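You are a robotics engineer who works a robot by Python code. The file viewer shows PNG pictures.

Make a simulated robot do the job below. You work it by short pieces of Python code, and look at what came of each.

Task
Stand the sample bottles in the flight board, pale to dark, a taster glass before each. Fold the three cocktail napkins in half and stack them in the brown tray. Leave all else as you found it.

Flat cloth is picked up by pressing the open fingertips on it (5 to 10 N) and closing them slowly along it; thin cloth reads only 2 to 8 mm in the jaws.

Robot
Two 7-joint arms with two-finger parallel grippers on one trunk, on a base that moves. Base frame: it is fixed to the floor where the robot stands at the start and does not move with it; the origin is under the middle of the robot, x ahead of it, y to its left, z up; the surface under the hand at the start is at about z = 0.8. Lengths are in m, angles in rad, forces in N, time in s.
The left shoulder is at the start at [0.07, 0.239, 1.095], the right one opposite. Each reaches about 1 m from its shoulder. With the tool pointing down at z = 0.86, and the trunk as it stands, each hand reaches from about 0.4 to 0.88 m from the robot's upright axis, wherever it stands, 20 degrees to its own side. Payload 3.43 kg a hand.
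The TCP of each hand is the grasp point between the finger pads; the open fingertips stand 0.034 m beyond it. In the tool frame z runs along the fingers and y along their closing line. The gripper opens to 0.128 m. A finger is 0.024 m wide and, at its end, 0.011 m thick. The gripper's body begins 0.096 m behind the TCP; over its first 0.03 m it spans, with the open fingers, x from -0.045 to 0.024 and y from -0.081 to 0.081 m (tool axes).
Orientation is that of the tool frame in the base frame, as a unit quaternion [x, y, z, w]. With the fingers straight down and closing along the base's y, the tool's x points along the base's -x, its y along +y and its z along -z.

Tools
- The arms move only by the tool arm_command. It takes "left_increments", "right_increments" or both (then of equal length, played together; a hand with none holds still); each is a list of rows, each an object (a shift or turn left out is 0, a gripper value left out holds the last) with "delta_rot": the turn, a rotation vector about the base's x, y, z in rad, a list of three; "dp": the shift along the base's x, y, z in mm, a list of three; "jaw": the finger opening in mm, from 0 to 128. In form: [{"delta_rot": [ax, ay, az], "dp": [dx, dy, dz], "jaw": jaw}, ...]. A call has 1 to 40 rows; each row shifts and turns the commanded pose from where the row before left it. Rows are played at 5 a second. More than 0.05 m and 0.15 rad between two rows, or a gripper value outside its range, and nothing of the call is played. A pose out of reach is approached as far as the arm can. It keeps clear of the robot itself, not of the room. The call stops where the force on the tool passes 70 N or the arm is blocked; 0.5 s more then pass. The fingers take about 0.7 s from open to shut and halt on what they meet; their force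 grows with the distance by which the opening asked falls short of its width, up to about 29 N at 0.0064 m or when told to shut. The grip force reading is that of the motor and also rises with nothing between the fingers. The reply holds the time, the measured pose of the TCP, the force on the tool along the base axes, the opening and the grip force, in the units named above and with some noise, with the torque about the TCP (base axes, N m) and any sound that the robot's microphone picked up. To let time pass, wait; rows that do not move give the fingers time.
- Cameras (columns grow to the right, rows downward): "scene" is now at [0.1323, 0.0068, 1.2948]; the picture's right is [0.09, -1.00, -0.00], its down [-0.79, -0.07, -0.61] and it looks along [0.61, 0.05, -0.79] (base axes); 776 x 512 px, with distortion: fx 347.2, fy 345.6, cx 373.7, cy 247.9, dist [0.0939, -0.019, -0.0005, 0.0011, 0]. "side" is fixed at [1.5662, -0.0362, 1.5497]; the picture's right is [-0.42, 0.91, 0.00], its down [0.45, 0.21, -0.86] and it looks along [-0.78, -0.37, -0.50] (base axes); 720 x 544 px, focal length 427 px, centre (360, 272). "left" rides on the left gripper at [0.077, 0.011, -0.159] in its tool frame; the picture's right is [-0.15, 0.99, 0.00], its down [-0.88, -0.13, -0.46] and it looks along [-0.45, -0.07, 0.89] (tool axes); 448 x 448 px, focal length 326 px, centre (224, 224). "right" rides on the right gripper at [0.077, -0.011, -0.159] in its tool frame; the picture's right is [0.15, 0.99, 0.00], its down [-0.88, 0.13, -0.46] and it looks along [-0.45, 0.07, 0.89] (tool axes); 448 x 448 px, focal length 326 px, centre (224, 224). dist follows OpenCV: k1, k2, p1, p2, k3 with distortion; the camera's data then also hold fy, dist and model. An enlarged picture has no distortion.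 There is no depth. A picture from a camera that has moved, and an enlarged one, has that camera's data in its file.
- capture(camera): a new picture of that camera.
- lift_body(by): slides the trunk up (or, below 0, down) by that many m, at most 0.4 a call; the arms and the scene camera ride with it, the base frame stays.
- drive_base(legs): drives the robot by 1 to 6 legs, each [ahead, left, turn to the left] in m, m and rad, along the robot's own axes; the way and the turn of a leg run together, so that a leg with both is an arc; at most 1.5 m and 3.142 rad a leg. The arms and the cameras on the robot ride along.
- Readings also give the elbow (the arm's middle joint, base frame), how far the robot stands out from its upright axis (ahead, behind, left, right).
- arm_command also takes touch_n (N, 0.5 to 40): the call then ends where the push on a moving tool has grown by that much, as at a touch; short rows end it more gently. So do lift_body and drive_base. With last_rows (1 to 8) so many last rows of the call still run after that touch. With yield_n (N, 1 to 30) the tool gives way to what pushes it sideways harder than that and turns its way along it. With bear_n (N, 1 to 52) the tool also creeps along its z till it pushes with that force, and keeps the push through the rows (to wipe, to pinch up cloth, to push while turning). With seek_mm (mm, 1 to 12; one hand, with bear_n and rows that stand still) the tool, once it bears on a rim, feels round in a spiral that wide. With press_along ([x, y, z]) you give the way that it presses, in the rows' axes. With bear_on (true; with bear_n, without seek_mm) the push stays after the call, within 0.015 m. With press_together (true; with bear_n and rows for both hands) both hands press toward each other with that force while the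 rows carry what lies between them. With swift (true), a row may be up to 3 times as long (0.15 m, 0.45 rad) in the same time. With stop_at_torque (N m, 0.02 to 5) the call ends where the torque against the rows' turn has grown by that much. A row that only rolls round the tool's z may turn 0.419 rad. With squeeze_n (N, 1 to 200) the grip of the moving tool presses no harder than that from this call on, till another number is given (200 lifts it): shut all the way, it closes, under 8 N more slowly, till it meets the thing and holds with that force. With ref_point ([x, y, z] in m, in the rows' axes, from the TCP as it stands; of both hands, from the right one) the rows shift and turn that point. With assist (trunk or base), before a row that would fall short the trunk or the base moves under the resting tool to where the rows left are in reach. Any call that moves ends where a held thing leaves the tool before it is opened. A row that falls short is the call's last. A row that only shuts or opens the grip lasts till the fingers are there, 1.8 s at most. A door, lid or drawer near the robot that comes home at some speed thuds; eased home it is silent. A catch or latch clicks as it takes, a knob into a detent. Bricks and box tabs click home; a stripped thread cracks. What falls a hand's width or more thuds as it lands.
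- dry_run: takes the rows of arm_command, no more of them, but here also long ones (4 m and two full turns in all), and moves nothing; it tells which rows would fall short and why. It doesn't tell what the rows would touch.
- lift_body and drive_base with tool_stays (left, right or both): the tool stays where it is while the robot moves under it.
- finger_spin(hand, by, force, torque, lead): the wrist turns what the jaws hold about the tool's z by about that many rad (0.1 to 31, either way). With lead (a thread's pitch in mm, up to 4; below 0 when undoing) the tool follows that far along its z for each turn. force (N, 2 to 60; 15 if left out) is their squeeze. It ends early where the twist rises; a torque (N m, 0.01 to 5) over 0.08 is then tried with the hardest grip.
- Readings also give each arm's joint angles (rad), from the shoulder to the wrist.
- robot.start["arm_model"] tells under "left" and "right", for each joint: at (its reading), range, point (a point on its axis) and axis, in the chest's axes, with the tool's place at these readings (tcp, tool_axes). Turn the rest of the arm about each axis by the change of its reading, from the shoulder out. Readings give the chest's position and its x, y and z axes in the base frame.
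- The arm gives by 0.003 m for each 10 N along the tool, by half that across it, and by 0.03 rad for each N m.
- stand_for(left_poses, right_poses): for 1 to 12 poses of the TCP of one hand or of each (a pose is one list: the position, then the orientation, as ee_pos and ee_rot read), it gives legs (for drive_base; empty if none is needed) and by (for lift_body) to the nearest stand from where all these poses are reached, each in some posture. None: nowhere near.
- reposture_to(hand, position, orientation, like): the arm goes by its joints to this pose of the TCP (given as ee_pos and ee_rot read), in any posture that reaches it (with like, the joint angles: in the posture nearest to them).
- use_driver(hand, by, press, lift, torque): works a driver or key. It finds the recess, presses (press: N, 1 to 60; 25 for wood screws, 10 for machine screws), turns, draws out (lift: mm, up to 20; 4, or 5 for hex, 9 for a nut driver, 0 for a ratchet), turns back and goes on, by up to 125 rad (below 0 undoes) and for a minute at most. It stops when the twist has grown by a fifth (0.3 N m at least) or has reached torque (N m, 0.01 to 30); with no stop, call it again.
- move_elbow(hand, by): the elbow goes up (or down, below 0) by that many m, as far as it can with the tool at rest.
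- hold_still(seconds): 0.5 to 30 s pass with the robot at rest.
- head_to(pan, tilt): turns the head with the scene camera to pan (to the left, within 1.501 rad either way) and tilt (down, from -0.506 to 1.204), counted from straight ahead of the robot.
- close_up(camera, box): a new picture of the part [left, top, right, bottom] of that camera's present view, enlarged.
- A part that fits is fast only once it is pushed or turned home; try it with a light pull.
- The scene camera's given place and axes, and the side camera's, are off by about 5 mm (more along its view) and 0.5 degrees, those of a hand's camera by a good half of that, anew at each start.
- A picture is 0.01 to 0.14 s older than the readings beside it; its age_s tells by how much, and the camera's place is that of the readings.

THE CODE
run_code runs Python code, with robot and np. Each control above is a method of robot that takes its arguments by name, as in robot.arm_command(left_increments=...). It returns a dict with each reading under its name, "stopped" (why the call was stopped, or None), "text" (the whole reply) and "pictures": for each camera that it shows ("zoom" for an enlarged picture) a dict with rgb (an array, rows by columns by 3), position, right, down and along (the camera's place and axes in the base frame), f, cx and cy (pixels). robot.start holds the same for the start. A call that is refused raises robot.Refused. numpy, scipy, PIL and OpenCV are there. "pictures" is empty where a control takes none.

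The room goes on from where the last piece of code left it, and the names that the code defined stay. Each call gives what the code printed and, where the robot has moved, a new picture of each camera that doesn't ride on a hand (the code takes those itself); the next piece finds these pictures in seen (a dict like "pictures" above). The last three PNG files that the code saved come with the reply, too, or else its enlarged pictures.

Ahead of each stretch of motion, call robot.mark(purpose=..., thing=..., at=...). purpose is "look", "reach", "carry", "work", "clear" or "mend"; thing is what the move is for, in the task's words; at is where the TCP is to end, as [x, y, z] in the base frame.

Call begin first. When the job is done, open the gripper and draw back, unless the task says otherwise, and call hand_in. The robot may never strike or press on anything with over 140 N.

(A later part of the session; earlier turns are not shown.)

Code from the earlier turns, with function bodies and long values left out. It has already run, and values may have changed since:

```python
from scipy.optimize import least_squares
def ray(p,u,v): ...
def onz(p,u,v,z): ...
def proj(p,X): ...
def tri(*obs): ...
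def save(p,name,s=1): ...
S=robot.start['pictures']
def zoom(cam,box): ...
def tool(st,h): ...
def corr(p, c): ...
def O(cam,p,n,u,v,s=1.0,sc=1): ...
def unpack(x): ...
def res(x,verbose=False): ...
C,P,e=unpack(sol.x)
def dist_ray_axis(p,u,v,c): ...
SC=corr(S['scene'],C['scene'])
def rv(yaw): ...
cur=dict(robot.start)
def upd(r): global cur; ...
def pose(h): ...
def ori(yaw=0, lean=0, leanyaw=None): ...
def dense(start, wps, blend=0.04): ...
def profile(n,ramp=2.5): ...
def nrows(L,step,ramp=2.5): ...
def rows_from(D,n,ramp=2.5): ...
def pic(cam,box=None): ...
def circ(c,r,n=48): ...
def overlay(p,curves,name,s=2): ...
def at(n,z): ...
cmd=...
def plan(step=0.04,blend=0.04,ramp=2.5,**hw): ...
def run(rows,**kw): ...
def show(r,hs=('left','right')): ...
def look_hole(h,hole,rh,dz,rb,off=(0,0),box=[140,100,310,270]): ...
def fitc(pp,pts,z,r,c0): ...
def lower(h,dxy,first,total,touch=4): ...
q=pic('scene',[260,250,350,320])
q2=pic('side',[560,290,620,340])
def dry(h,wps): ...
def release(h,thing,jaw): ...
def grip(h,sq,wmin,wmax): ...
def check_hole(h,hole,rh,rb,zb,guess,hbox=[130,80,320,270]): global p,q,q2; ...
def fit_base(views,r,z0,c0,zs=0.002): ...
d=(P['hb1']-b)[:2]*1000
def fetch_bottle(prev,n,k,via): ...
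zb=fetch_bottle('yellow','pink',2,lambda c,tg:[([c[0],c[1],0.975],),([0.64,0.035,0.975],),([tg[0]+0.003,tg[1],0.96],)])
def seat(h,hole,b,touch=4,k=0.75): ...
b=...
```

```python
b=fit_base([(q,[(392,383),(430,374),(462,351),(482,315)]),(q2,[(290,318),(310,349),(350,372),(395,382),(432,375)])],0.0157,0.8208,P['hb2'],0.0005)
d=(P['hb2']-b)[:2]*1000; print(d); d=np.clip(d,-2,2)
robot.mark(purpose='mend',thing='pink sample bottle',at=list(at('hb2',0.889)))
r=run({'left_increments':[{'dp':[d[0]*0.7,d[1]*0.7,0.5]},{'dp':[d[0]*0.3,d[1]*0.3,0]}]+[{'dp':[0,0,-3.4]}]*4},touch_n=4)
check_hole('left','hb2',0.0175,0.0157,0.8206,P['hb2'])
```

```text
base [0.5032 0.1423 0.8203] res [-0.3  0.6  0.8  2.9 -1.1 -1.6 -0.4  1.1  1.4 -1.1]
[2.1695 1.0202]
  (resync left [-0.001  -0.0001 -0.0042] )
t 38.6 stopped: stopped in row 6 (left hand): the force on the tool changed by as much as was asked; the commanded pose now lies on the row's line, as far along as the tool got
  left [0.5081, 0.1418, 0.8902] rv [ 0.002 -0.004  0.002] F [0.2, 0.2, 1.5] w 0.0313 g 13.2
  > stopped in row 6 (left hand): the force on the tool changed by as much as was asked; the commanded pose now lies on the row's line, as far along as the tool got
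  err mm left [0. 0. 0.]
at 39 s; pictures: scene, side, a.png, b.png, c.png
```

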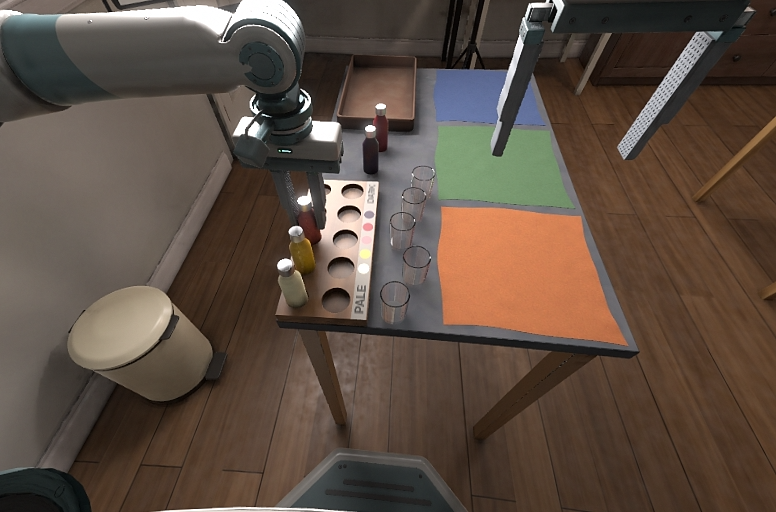

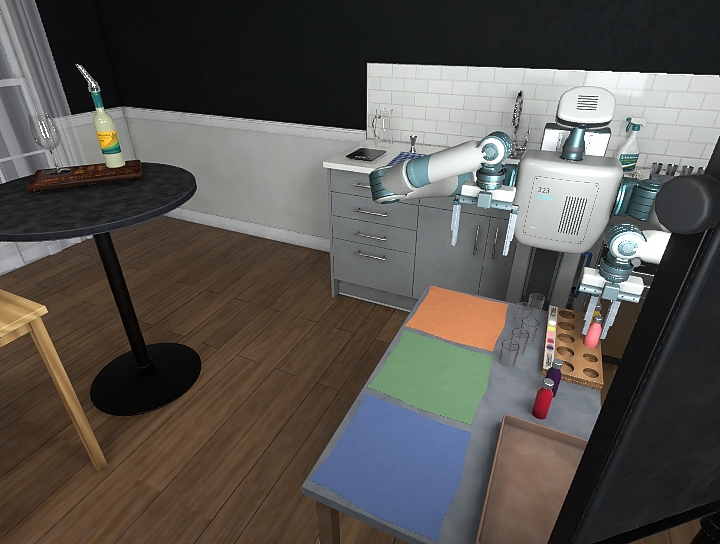

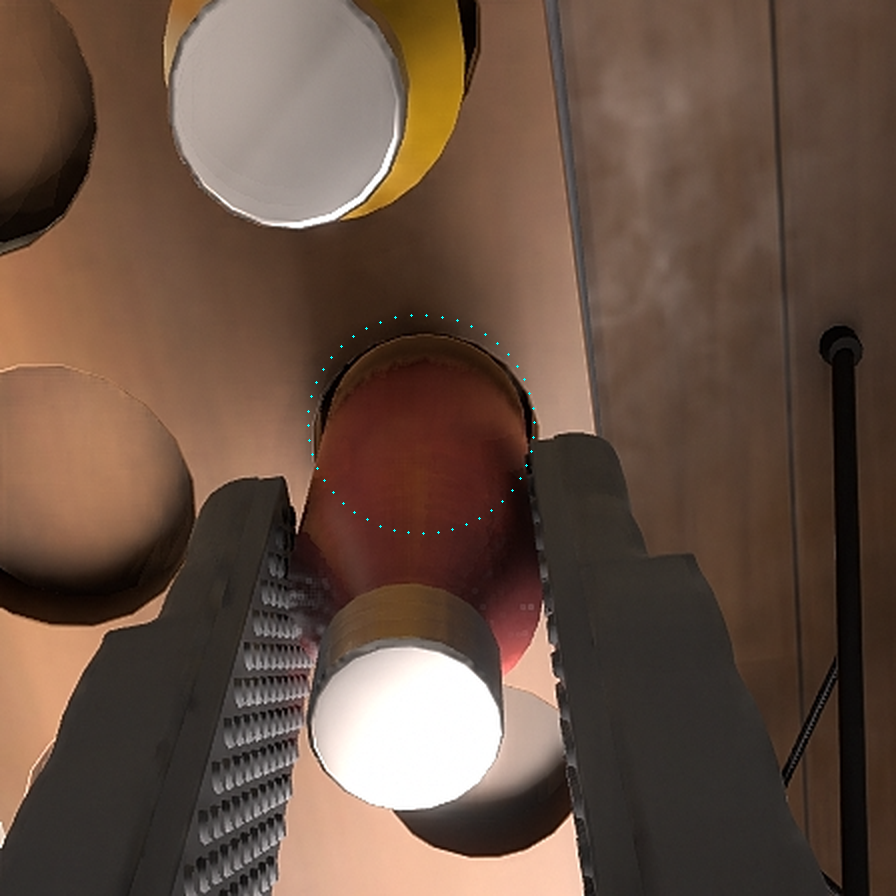

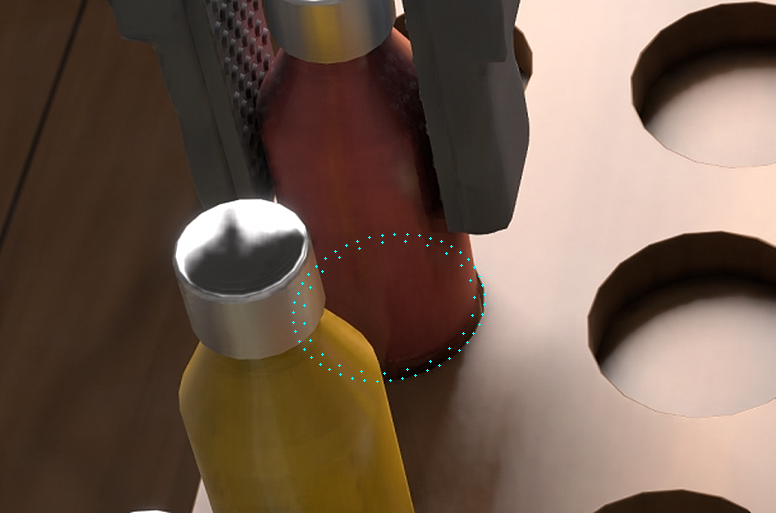

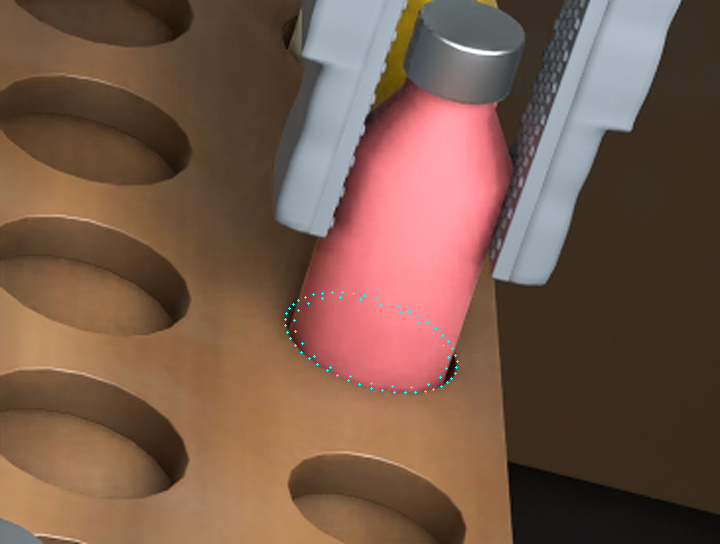

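```python
def fetch_bottle(prev,n,k,via):
    release('left',prev+' sample bottle',48)
    c=cmd['left'][0].copy()
    g=at(n,0.88)+[0.002,0,0]
    robot.mark(purpose='reach',thing=n+' sample bottle',at=list(g))
    r=run(plan(left=[([c[0],c[1],0.98],),([g[0]-0.003,g[1],0.98],ori()),(g,)],step=0.042,blend=[0.035,0.035],ramp=4))
    assert not r['stopped']
    pp=pic('left',[120,100,330,310]); t,Rm=tool(cur,'left')
    overlay(pp,[circ(at(n,0.8994),0.010),circ(at(n,0.80),0.0157)],'g.png')
    assert np.abs(t-g).max()<0.0045
    grip('left',15,0.029,0.034)
    zg=pose('left')[0][2]; og=at(n,0)[:2]-pose('left')[0][:2]+[0.001,0]; og[1]=0; print(zg,og)
    c=cmd['left'][0].copy()
    tg=at(f'hb{k}',zg+0.0206+0.006)-[og[0],og[1],0]+[0.003,-0.001,0]
    robot.mark(purpose='carry',thing=n+' sample bottle',at=list(tg-[0,0,0.018]))
    r=run(plan(left=via(c,tg)+[(tg,)],step=0.036,blend=0.03,ramp=5))
    zb=pose('left')[0][2]-(zg-0.8); print(zb)
    check_hole('left',f'hb{k}',0.0175,0.0157,zb,P[f'hb{k}'])
    return zb
zb=fetch_bottle('pink','red',3,lambda c,tg:[([c[0],c[1],0.945],),([0.745,0.128,0.95],),([tg[0]+0.003,tg[1],0.945],)])
```

```text
t 39.1 stopped: None
  left [0.5081, 0.1416, 0.8903] rv [ 0.002 -0.002  0.002] F [-0.5, 0.7, 0.2] w 0.0484 g 0.0
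  err mm left [ 0.  -0.2  0.1]
t 43.1 stopped: None
  left [0.7958, 0.0465, 0.8801] rv [ 0.    -0.002  0.002] F [-0.1, -0.1, 0.4] w 0.0484 g 0.2
  err mm left [-1.1  2.3  0.1]
t 44.2 stopped: None
  left [0.7961, 0.0447, 0.8805] rv [-0.004  0.002 -0.004] F [-1.2, 1.0, 0.8] w 0.0314 g 13.9
  err mm left [-0.8  0.5  0.5]
0.8805 [-0.0002  0.    ]
t 48.1 stopped: None
  left [0.5688, 0.1441, 0.9049] rv [-0.006  0.002 -0.004] F [-0.2, 0.8, -0.5] w 0.0313 g 13.7
  err mm left [ 0.2  0.9 -2.2]
0.8244000000000001
at 48 s; pictures: scene, side, a.png, b.png, c.png
```

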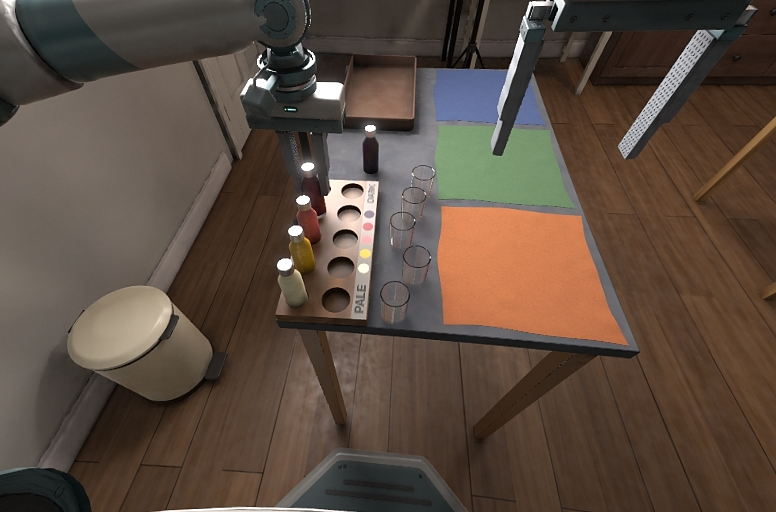

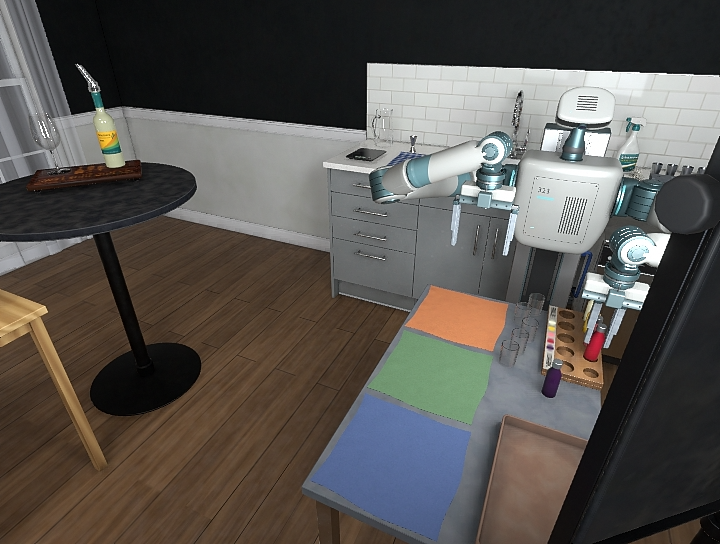

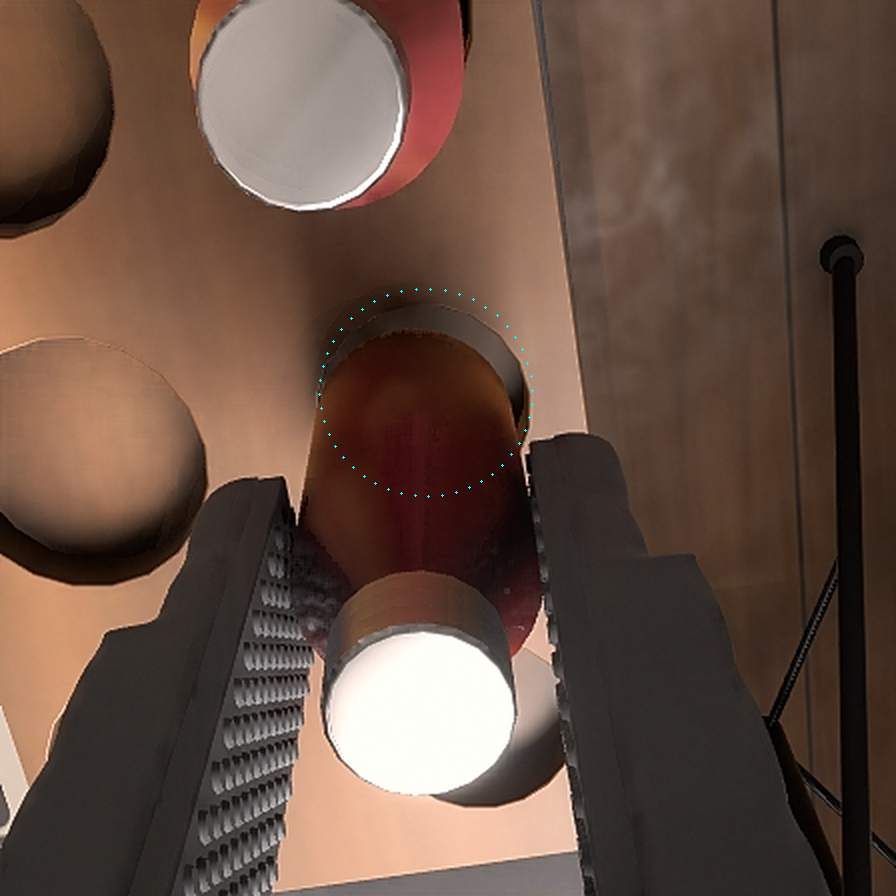

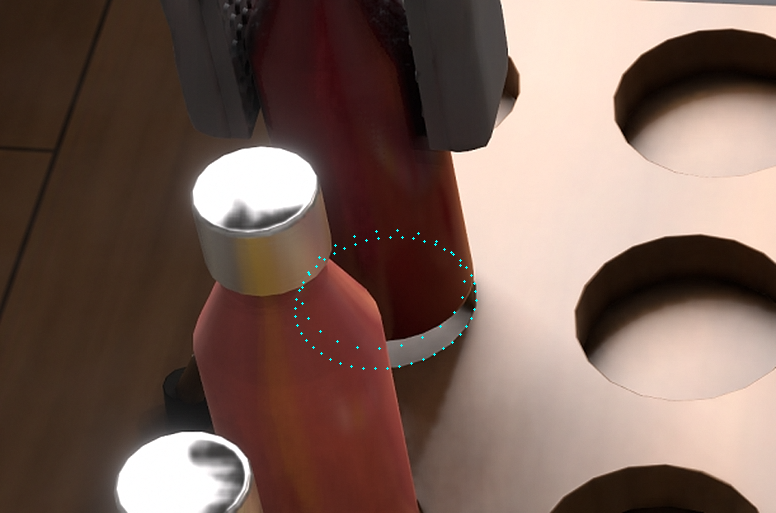

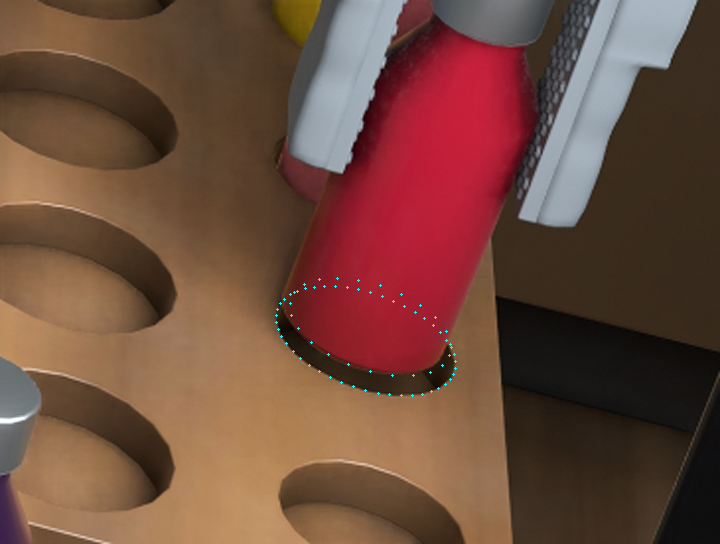

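```python
b=fit_base([(q,[(388,341),(420,334),(450,315),(472,280)]),(q2,[(284,308),(304,341),(345,364),(390,375),(425,371)])],0.0157,zb,P['hb3'])
r=seat('left','hb3',b,k=0.5)
check_hole('left','hb3',0.0175,0.0157,0.8206,P['hb3'])
```

```text
base [0.5667 0.1429 0.8251] res [ 0.5  0.1 -1.1  0.5 -0.1  0.7 -0.4  0.  -0.1  0.4]
d [-1.2323  1.7263]
  (resync left [ 0.002  -0.0003 -0.0041] )
t 50.1 stopped: stopped in row 7 (left hand): the force on the tool changed by as much as was asked; the commanded pose now lies on the row's line, as far along as the tool got
  left [0.5653, 0.1453, 0.8905] rv [-0.006  0.002 -0.004] F [-0.2, 0.1, 0.7] w 0.0313 g 13.9
  > stopped in row 7 (left hand): the force on the tool changed by as much as was asked; the commanded pose now lies on the row's line, as far along as the tool got
  err mm left [0. 0. 0.]
at 50 s; pictures: scene, side, a.png, b.png, c.png
```

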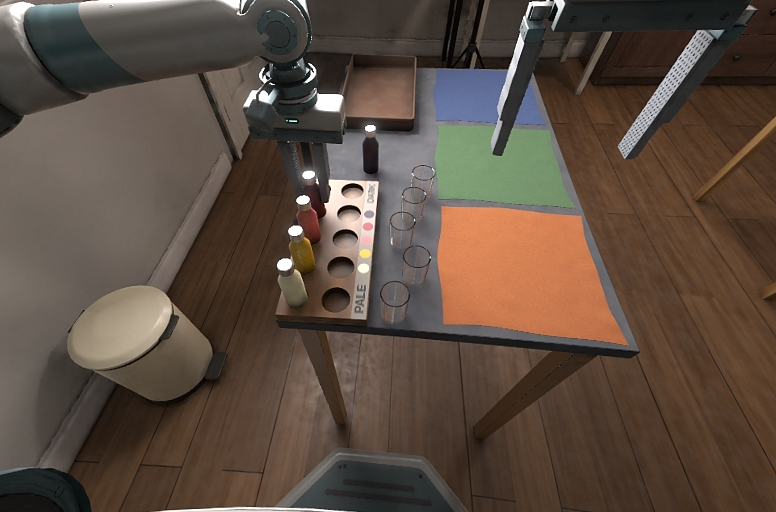

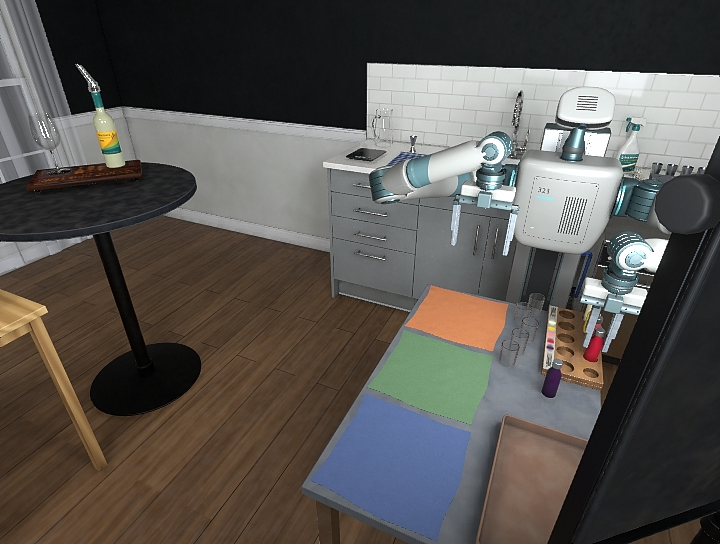

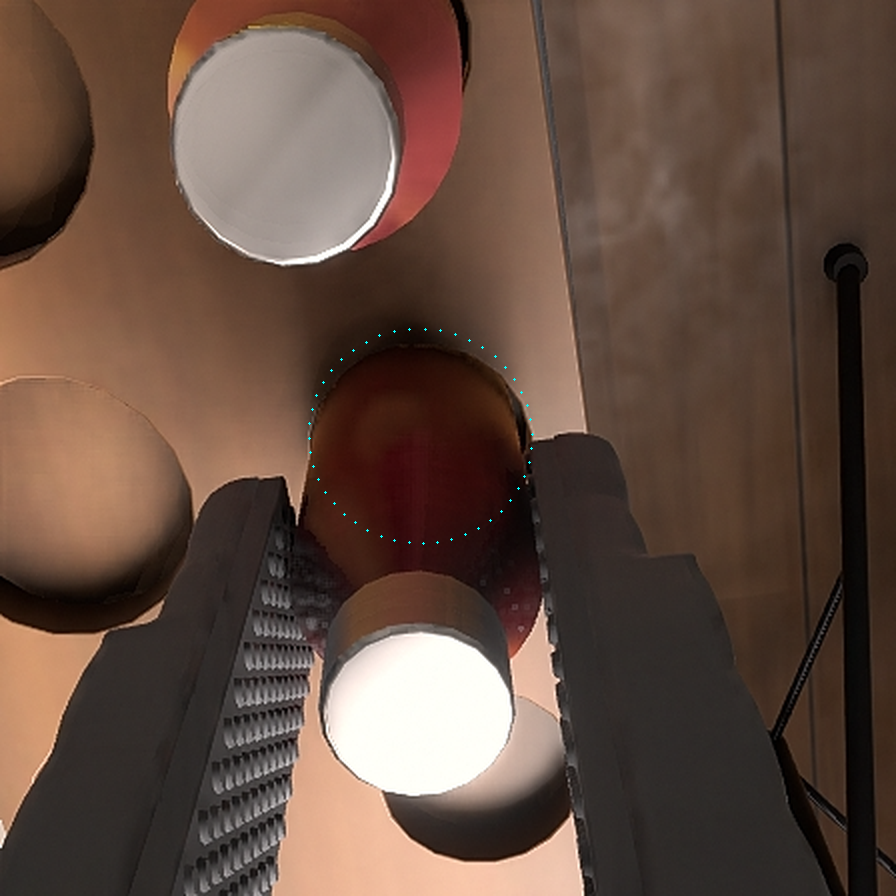

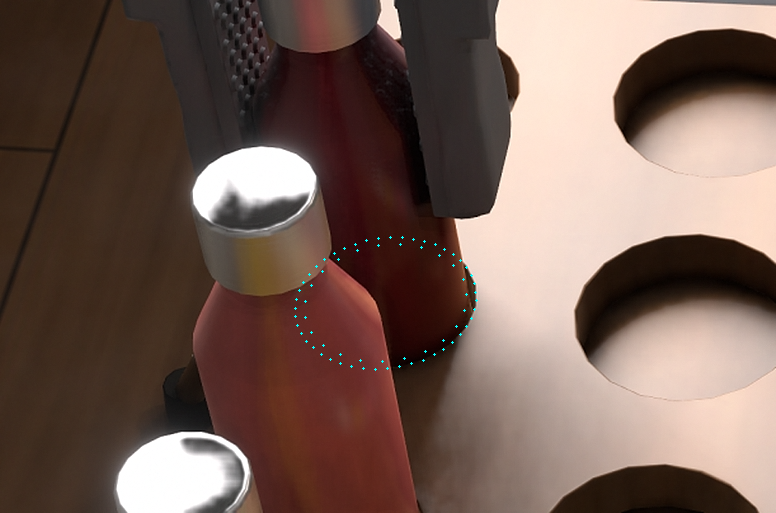

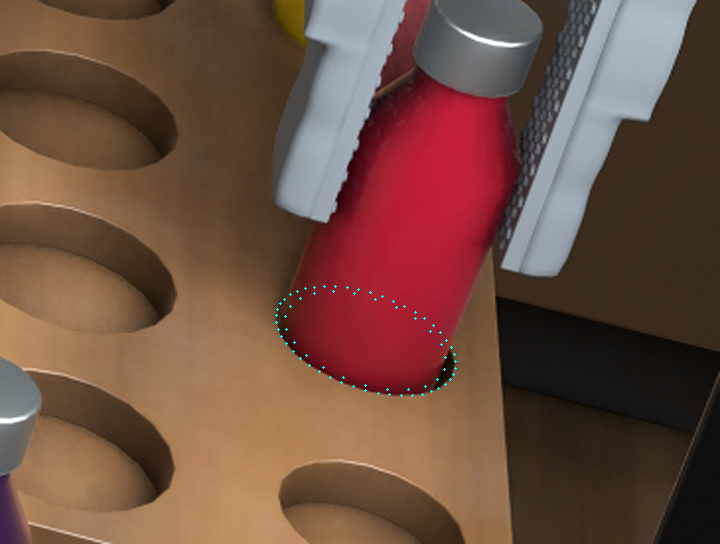

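```python
zb=fetch_bottle('red','purple',4,lambda c,tg:[([c[0],c[1],0.945],),([tg[0]+0.002,tg[1],0.945],)])
```

```text
t 50.6 stopped: None
  left [0.5653, 0.1452, 0.8905] rv [-0.006  0.004 -0.004] F [-0.3, 0.3, 0.8] w 0.0484 g 0.1
  err mm left [ 0.  -0.1  0. ]
t 53.6 stopped: None
  left [0.7223, 0.0577, 0.8779] rv [0.    0.    0.004] F [0.9, 0.0, 0.5] w 0.0484 g 0.0
  err mm left [ 1.8 -0.8 -2.1]
t 55.5 stopped: None
  left [0.7201, 0.0585, 0.8805] rv [0.002 0.004 0.006] F [-0.2, -0.8, -0.1] w 0.0314 g 13.9
  err mm left [-0.4  0.   0.5]
0.8805 [-0.0006  0.    ]
t 58.7 stopped: None
  left [0.6315, 0.1422, 0.904] rv [0.004 0.004 0.006] F [-1.1, 0.4, -1.3] w 0.0313 g 13.5
  err mm left [ 2.3 -1.9 -3.1]
0.8235000000000001
at 59 s; pictures: scene, side, a.png, b.png, c.png
```

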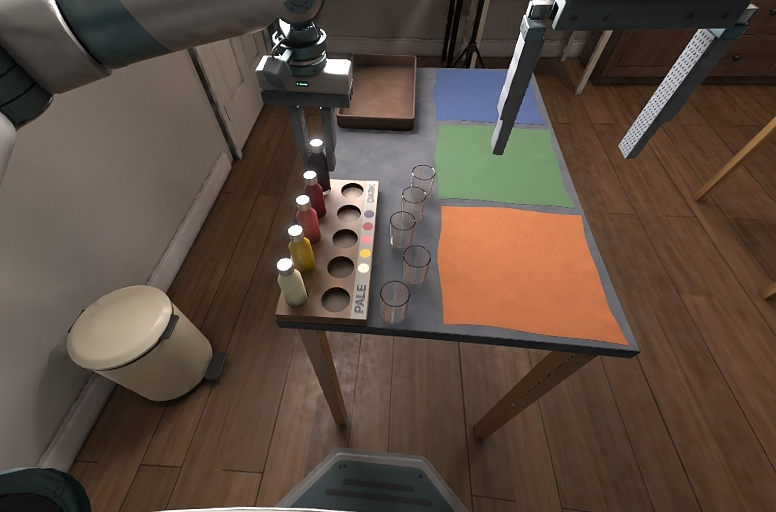

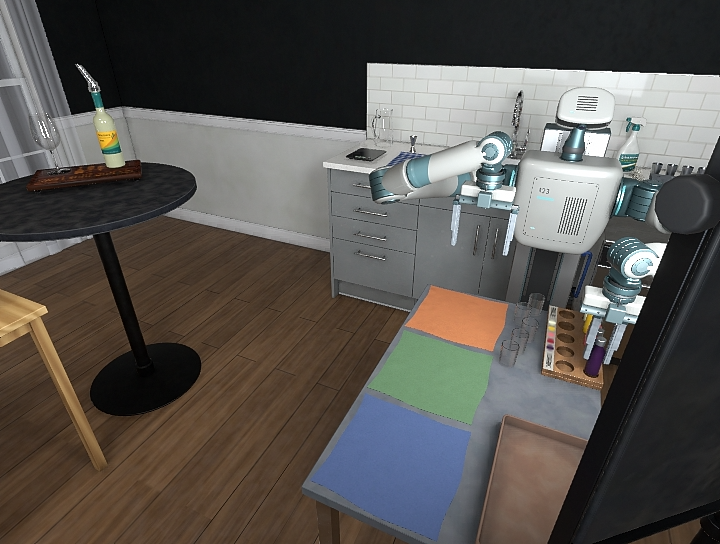

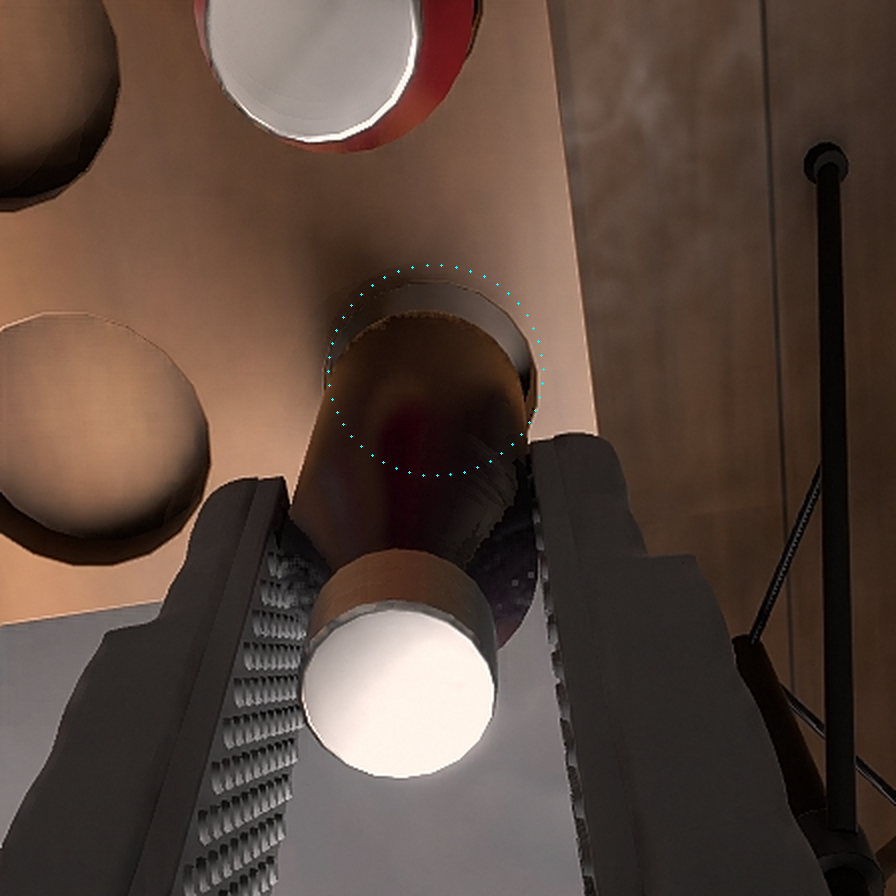

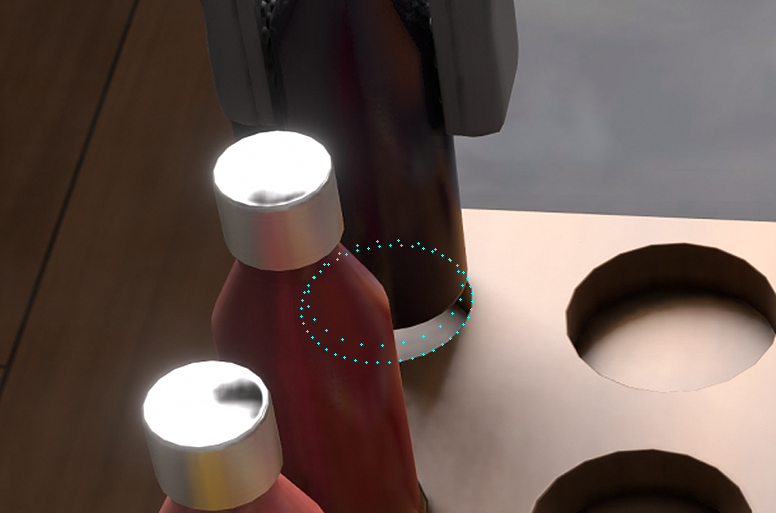

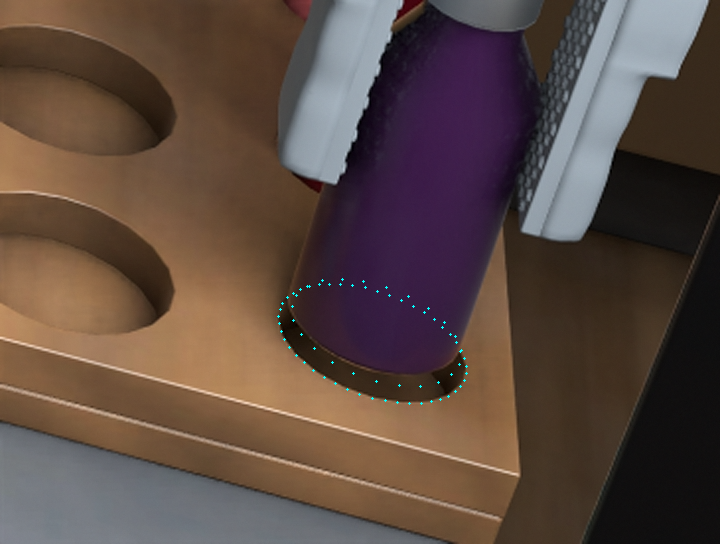

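```python
b=fit_base([(q,[(395,329),(425,321),(450,305),(467,275)]),(q2,[(290,298),(310,335),(352,362),(400,375),(440,369)])],0.0157,zb+0.002,P['hb4'])
r=seat('left','hb4',b,k=0.5)
check_hole('left','hb4',0.0175,0.0157,0.8206,P['hb4'])
```

```text
base [0.6266 0.144  0.8269] res [ 0.1 -0.  -0.1  0.5 -0.2 -0.4 -0.1  0.5 -0.3  0.7]
d [0.1303 0.1892]
  (resync left [-0.0016  0.0014 -0.0056] )
t 60.9 stopped: stopped in row 8 (left hand): the force on the tool changed by as much as was asked; the commanded pose now lies on the row's line, as far along as the tool got
  left [0.631, 0.1429, 0.8893] rv [0.004 0.006 0.006] F [0.2, 0.7, 0.9] w 0.0313 g 13.7
  > stopped in row 8 (left hand): the force on the tool changed by as much as was asked; the commanded pose now lies on the row's line, as far along as the tool got
  err mm left [0. 0. 0.]
at 61 s; pictures: scene, side, a.png, b.png, c.png
```

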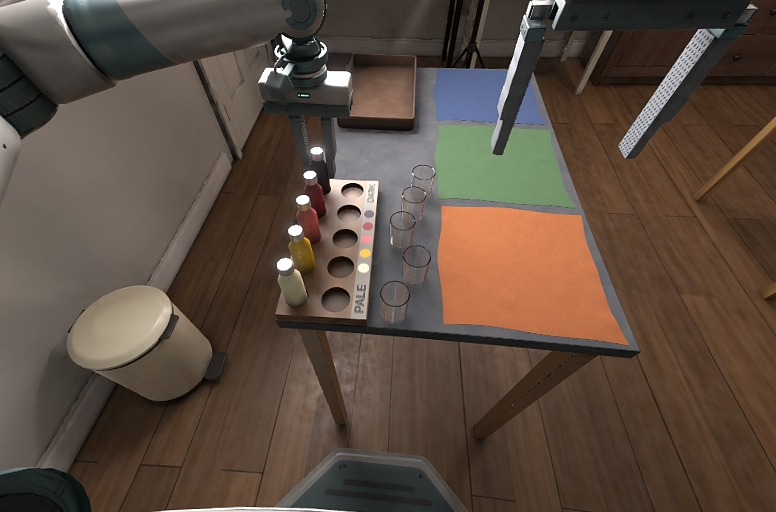

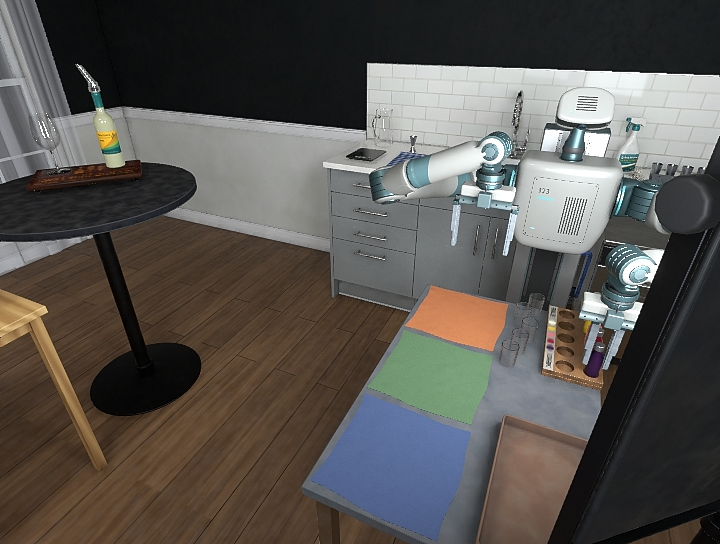

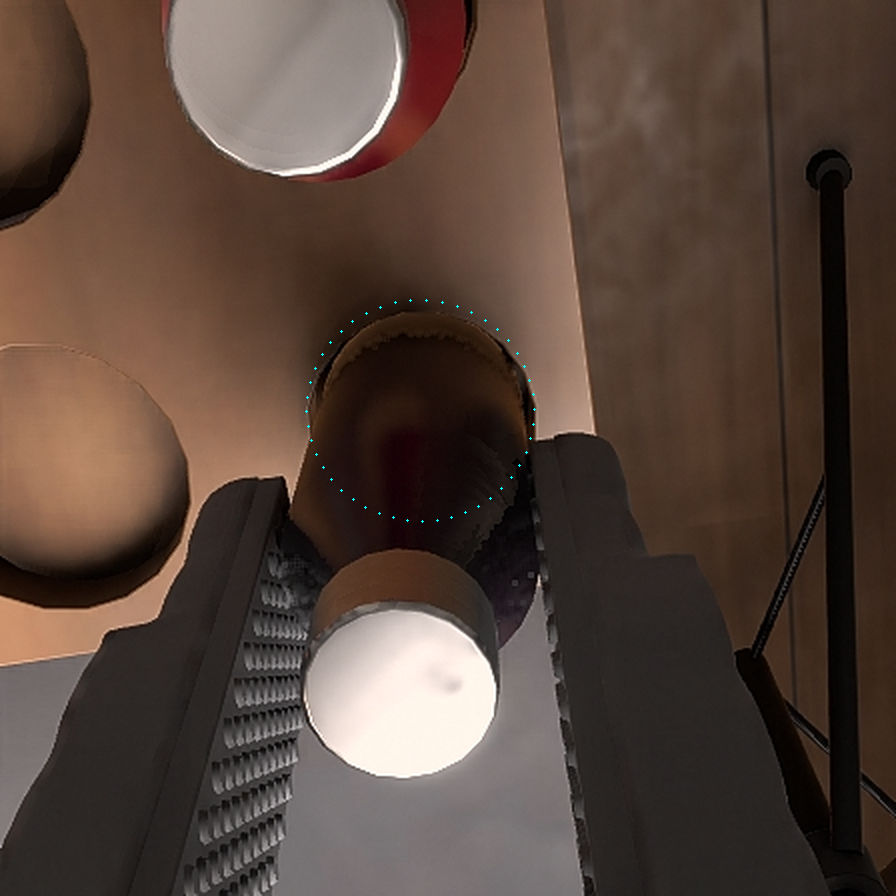

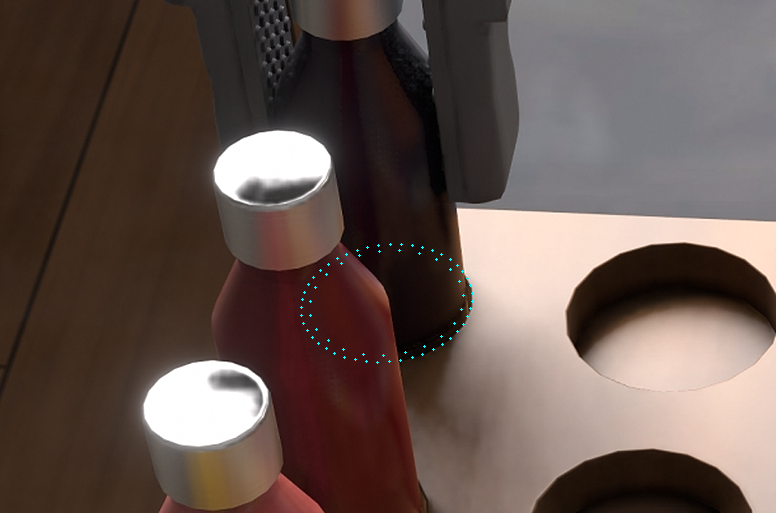

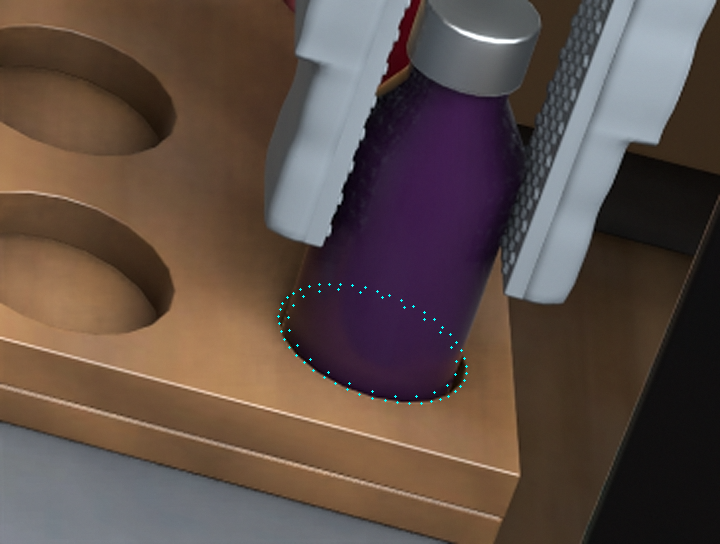

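```python
SL=corr(S['left'],C['left'])
print('foot',onz(SL,292,137,0),onz(SC,297,222,0),'other feet',onz(SL,322,257,0),onz(SL,233,256,0))
hub=tri((SL,289,277),(SC,313,185)); print(hub)
for uv in((305,150),(290,70),(275,5)):
    o,d=ray(SC,*uv); t=(hub[0][0]-o[0])/d[0]; print(o+t*d)
YG=-0.7; og_=ori(YG)
for k in (4,2,0):
    print(k,dry('right',[(at(f'gl{k}',0.93),og_),(at(f'gl{k}',0.873),),(at(f'gl{k}',0.92),),(at(f'hg{k}',0.92)+[0,-0.06,0],)]))
print(dry('left',[([0.631,0.143,0.98],),([0.50,0.33,1.06],)]))
```

```text
foot [0.744  0.3864 0.    ] [1.2503 0.4821 0.    ] other feet [1.2435 0.4806 0.    ] [1.1855 0.1246 0.    ]
(array([0.8964, 0.2589, 0.5724]), [0.0096, 0.0096])
[0.8964 0.2527 0.704 ]
[0.8964 0.2499 0.9105]
[0.8964 0.2534 1.0272]
4 every row is in reach
2 every row is in reach
0 every row is in reach
every row is in reach
at 61 s; pictures: scene, side
```

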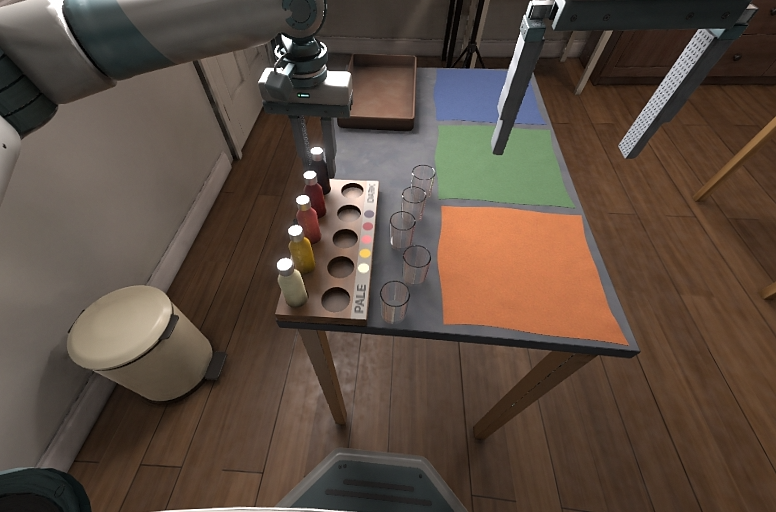

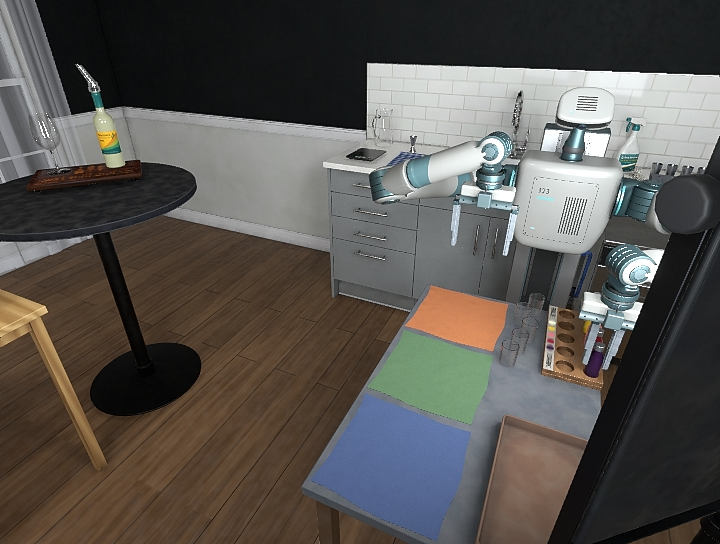

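```python
robot.mark(purpose='clear',thing='purple sample bottle',at=[0.47,0.33,1.06])
run({'left_increments':[{'jaw':48}]})
c=cmd['left'][0].copy()
robot.mark(purpose='reach',thing='taster glass',at=list(at('gl4',0.873)))
rows=plan(left=[([c[0],c[1],0.99],),([0.47,0.33,1.06],)],right=[(at('gl4',0.965)+[-0.01,-0.012,0],og_,60),(at('gl4',0.905),og_,58)],step=0.036,blend=0.04,ramp=3.5)
print(robot.dry_run(**rows)['text'])
r=run(rows)
p=pic('right'); pz=pic('right',[120,100,330,310])
cv=[circ(P[f'gl{i}'],0.0215) for i in range(5)]+[circ(P[f'hg{i}'],0.0218) for i in range(5)]
overlay(p,cv,'a.png'); overlay(pz,cv,'b.png')
```

```text
t 61.5 stopped: None
  left [0.6309, 0.1426, 0.8893] rv [0.006 0.004 0.002] F [-0.1, -0.3, 0.4] w 0.0481 g 0.0
  err mm left [-0.1 -0.3  0. ]
every row is in reach
t 65.6 stopped: None
  left [0.4693, 0.333, 1.0588] rv [0.002 0.    0.004] F [0.4, 0.7, -0.2] w 0.0481 g 0.0
  right [0.6477, -0.0476, 0.9055] rv [-0.002  0.    -0.698] F [0.4, 0.7, 0.3] w 0.0584 g 0.1
  err mm left [-0.7  3.  -1.2]
  err mm right [ 1.1 -0.1  0.5]
at 66 s; pictures: scene, side, a.png, b.png
```

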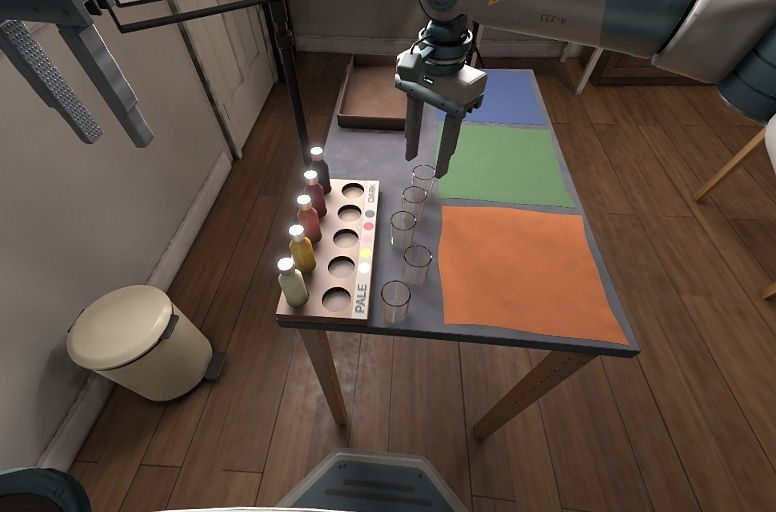

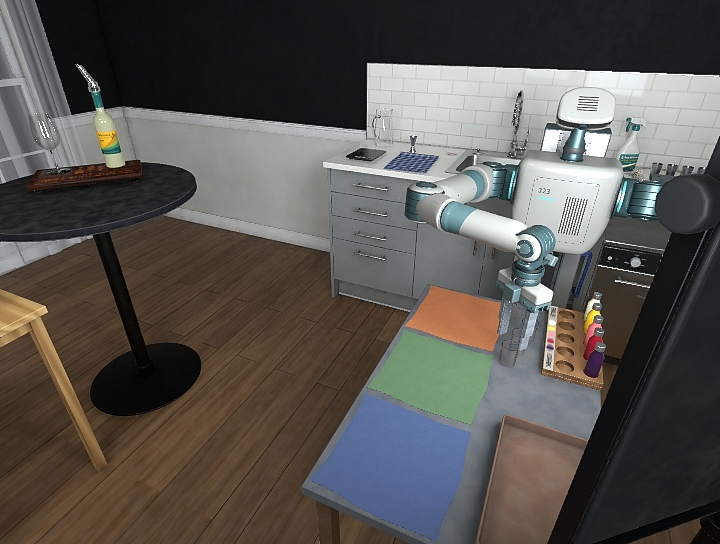

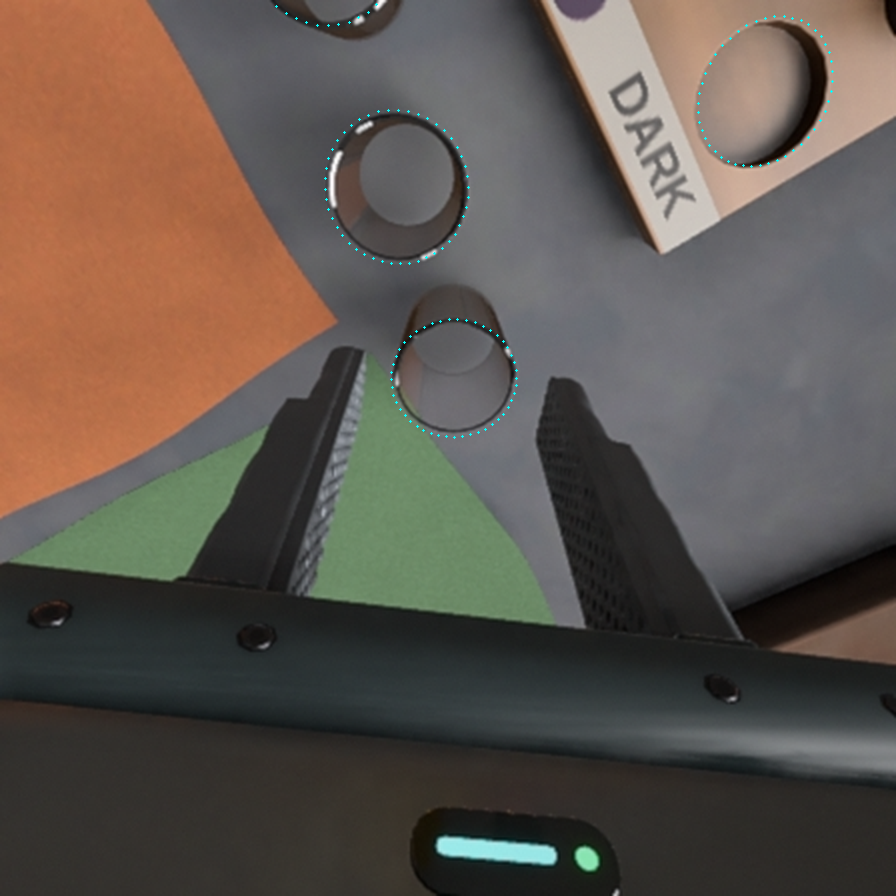

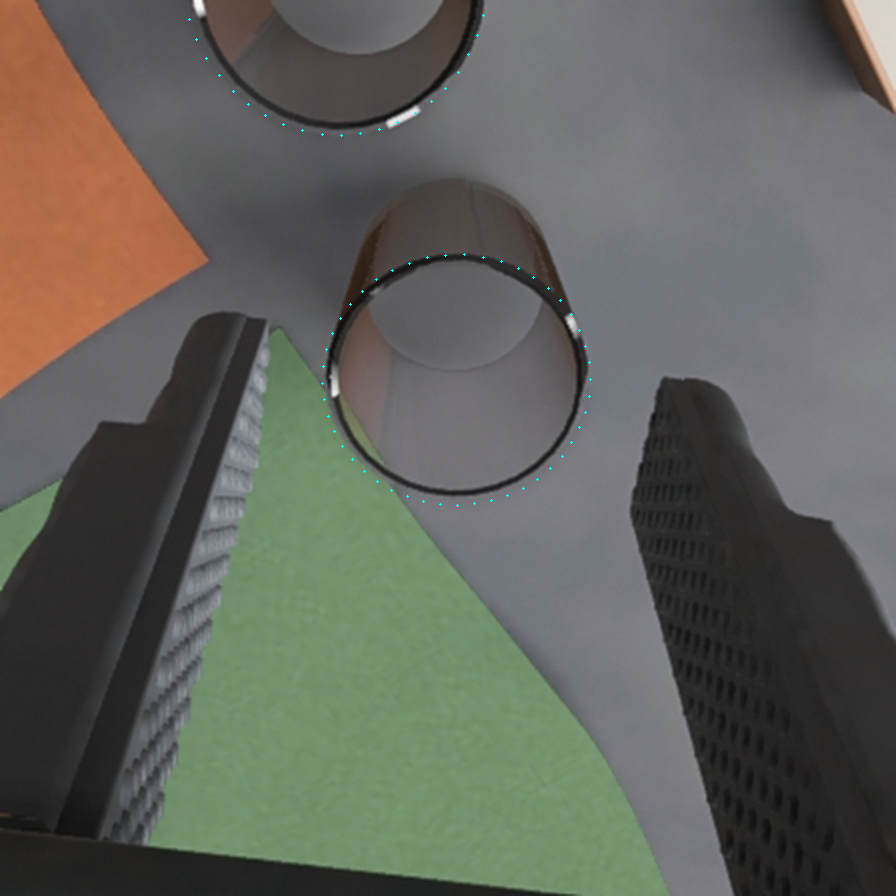

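```python
r=run(plan(right=[(at('gl4',0.873)+[-0.0005,0.0003,0],og_,56)],step=0.016,ramp=1.5))
def carry_glass(k):
    grip('right',8,0.036,0.046)
    zg=pose('right')[0][2]; og=at(f'gl{k}',0)[:2]-pose('right')[0][:2]
    ex=og_.as_matrix()[:2,0]; og=ex*(og@ex); print(zg,og)
    c=cmd['right'][0].copy()
    tg=at(f'hg{k}',zg+0.0206+0.007)-[og[0],og[1],0]
    robot.mark(purpose='carry',thing='taster glass',at=list(tg-[0,0,0.019]))
    r=run(plan(right=[([c[0],c[1],0.93],),([tg[0],tg[1]-0.002,0.93],),(tg,)],step=0.03,blend=[0.03,0.022],ramp=4))
    zb=pose('right')[0][2]-(zg-0.8); print(zb)
    check_hole('right',f'hg{k}',0.0218,0.0185,zb,P[f'hg{k}'],hbox=[130,100,330,300])
    return zb
zb=carry_glass(4)
```

```text
t 67.0 stopped: None
  right [0.6473, -0.0467, 0.8741] rv [-0.002  0.002 -0.698] F [0.2, 0.4, 0.1] w 0.0564 g 0.1
  err mm right [1.2 0.5 1.1]
t 68.4 stopped: None
  right [0.6473, -0.0465, 0.874] rv [-0.002  0.006 -0.696] F [-0.6, -0.3, -0.4] w 0.0424 g 7.9
  err mm right [1.2 0.7 1. ]
0.874 [ 0.0001 -0.0001]
t 70.8 stopped: None
  right [0.6278, 0.0885, 0.9022] rv [-0.002  0.002 -0.698] F [-0.4, 0.1, -0.6] w 0.0424 g 8.2
  err mm right [1.7 2.4 0.6]
0.8282
at 71 s; pictures: scene, side, a.png, b.png, c.png
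```

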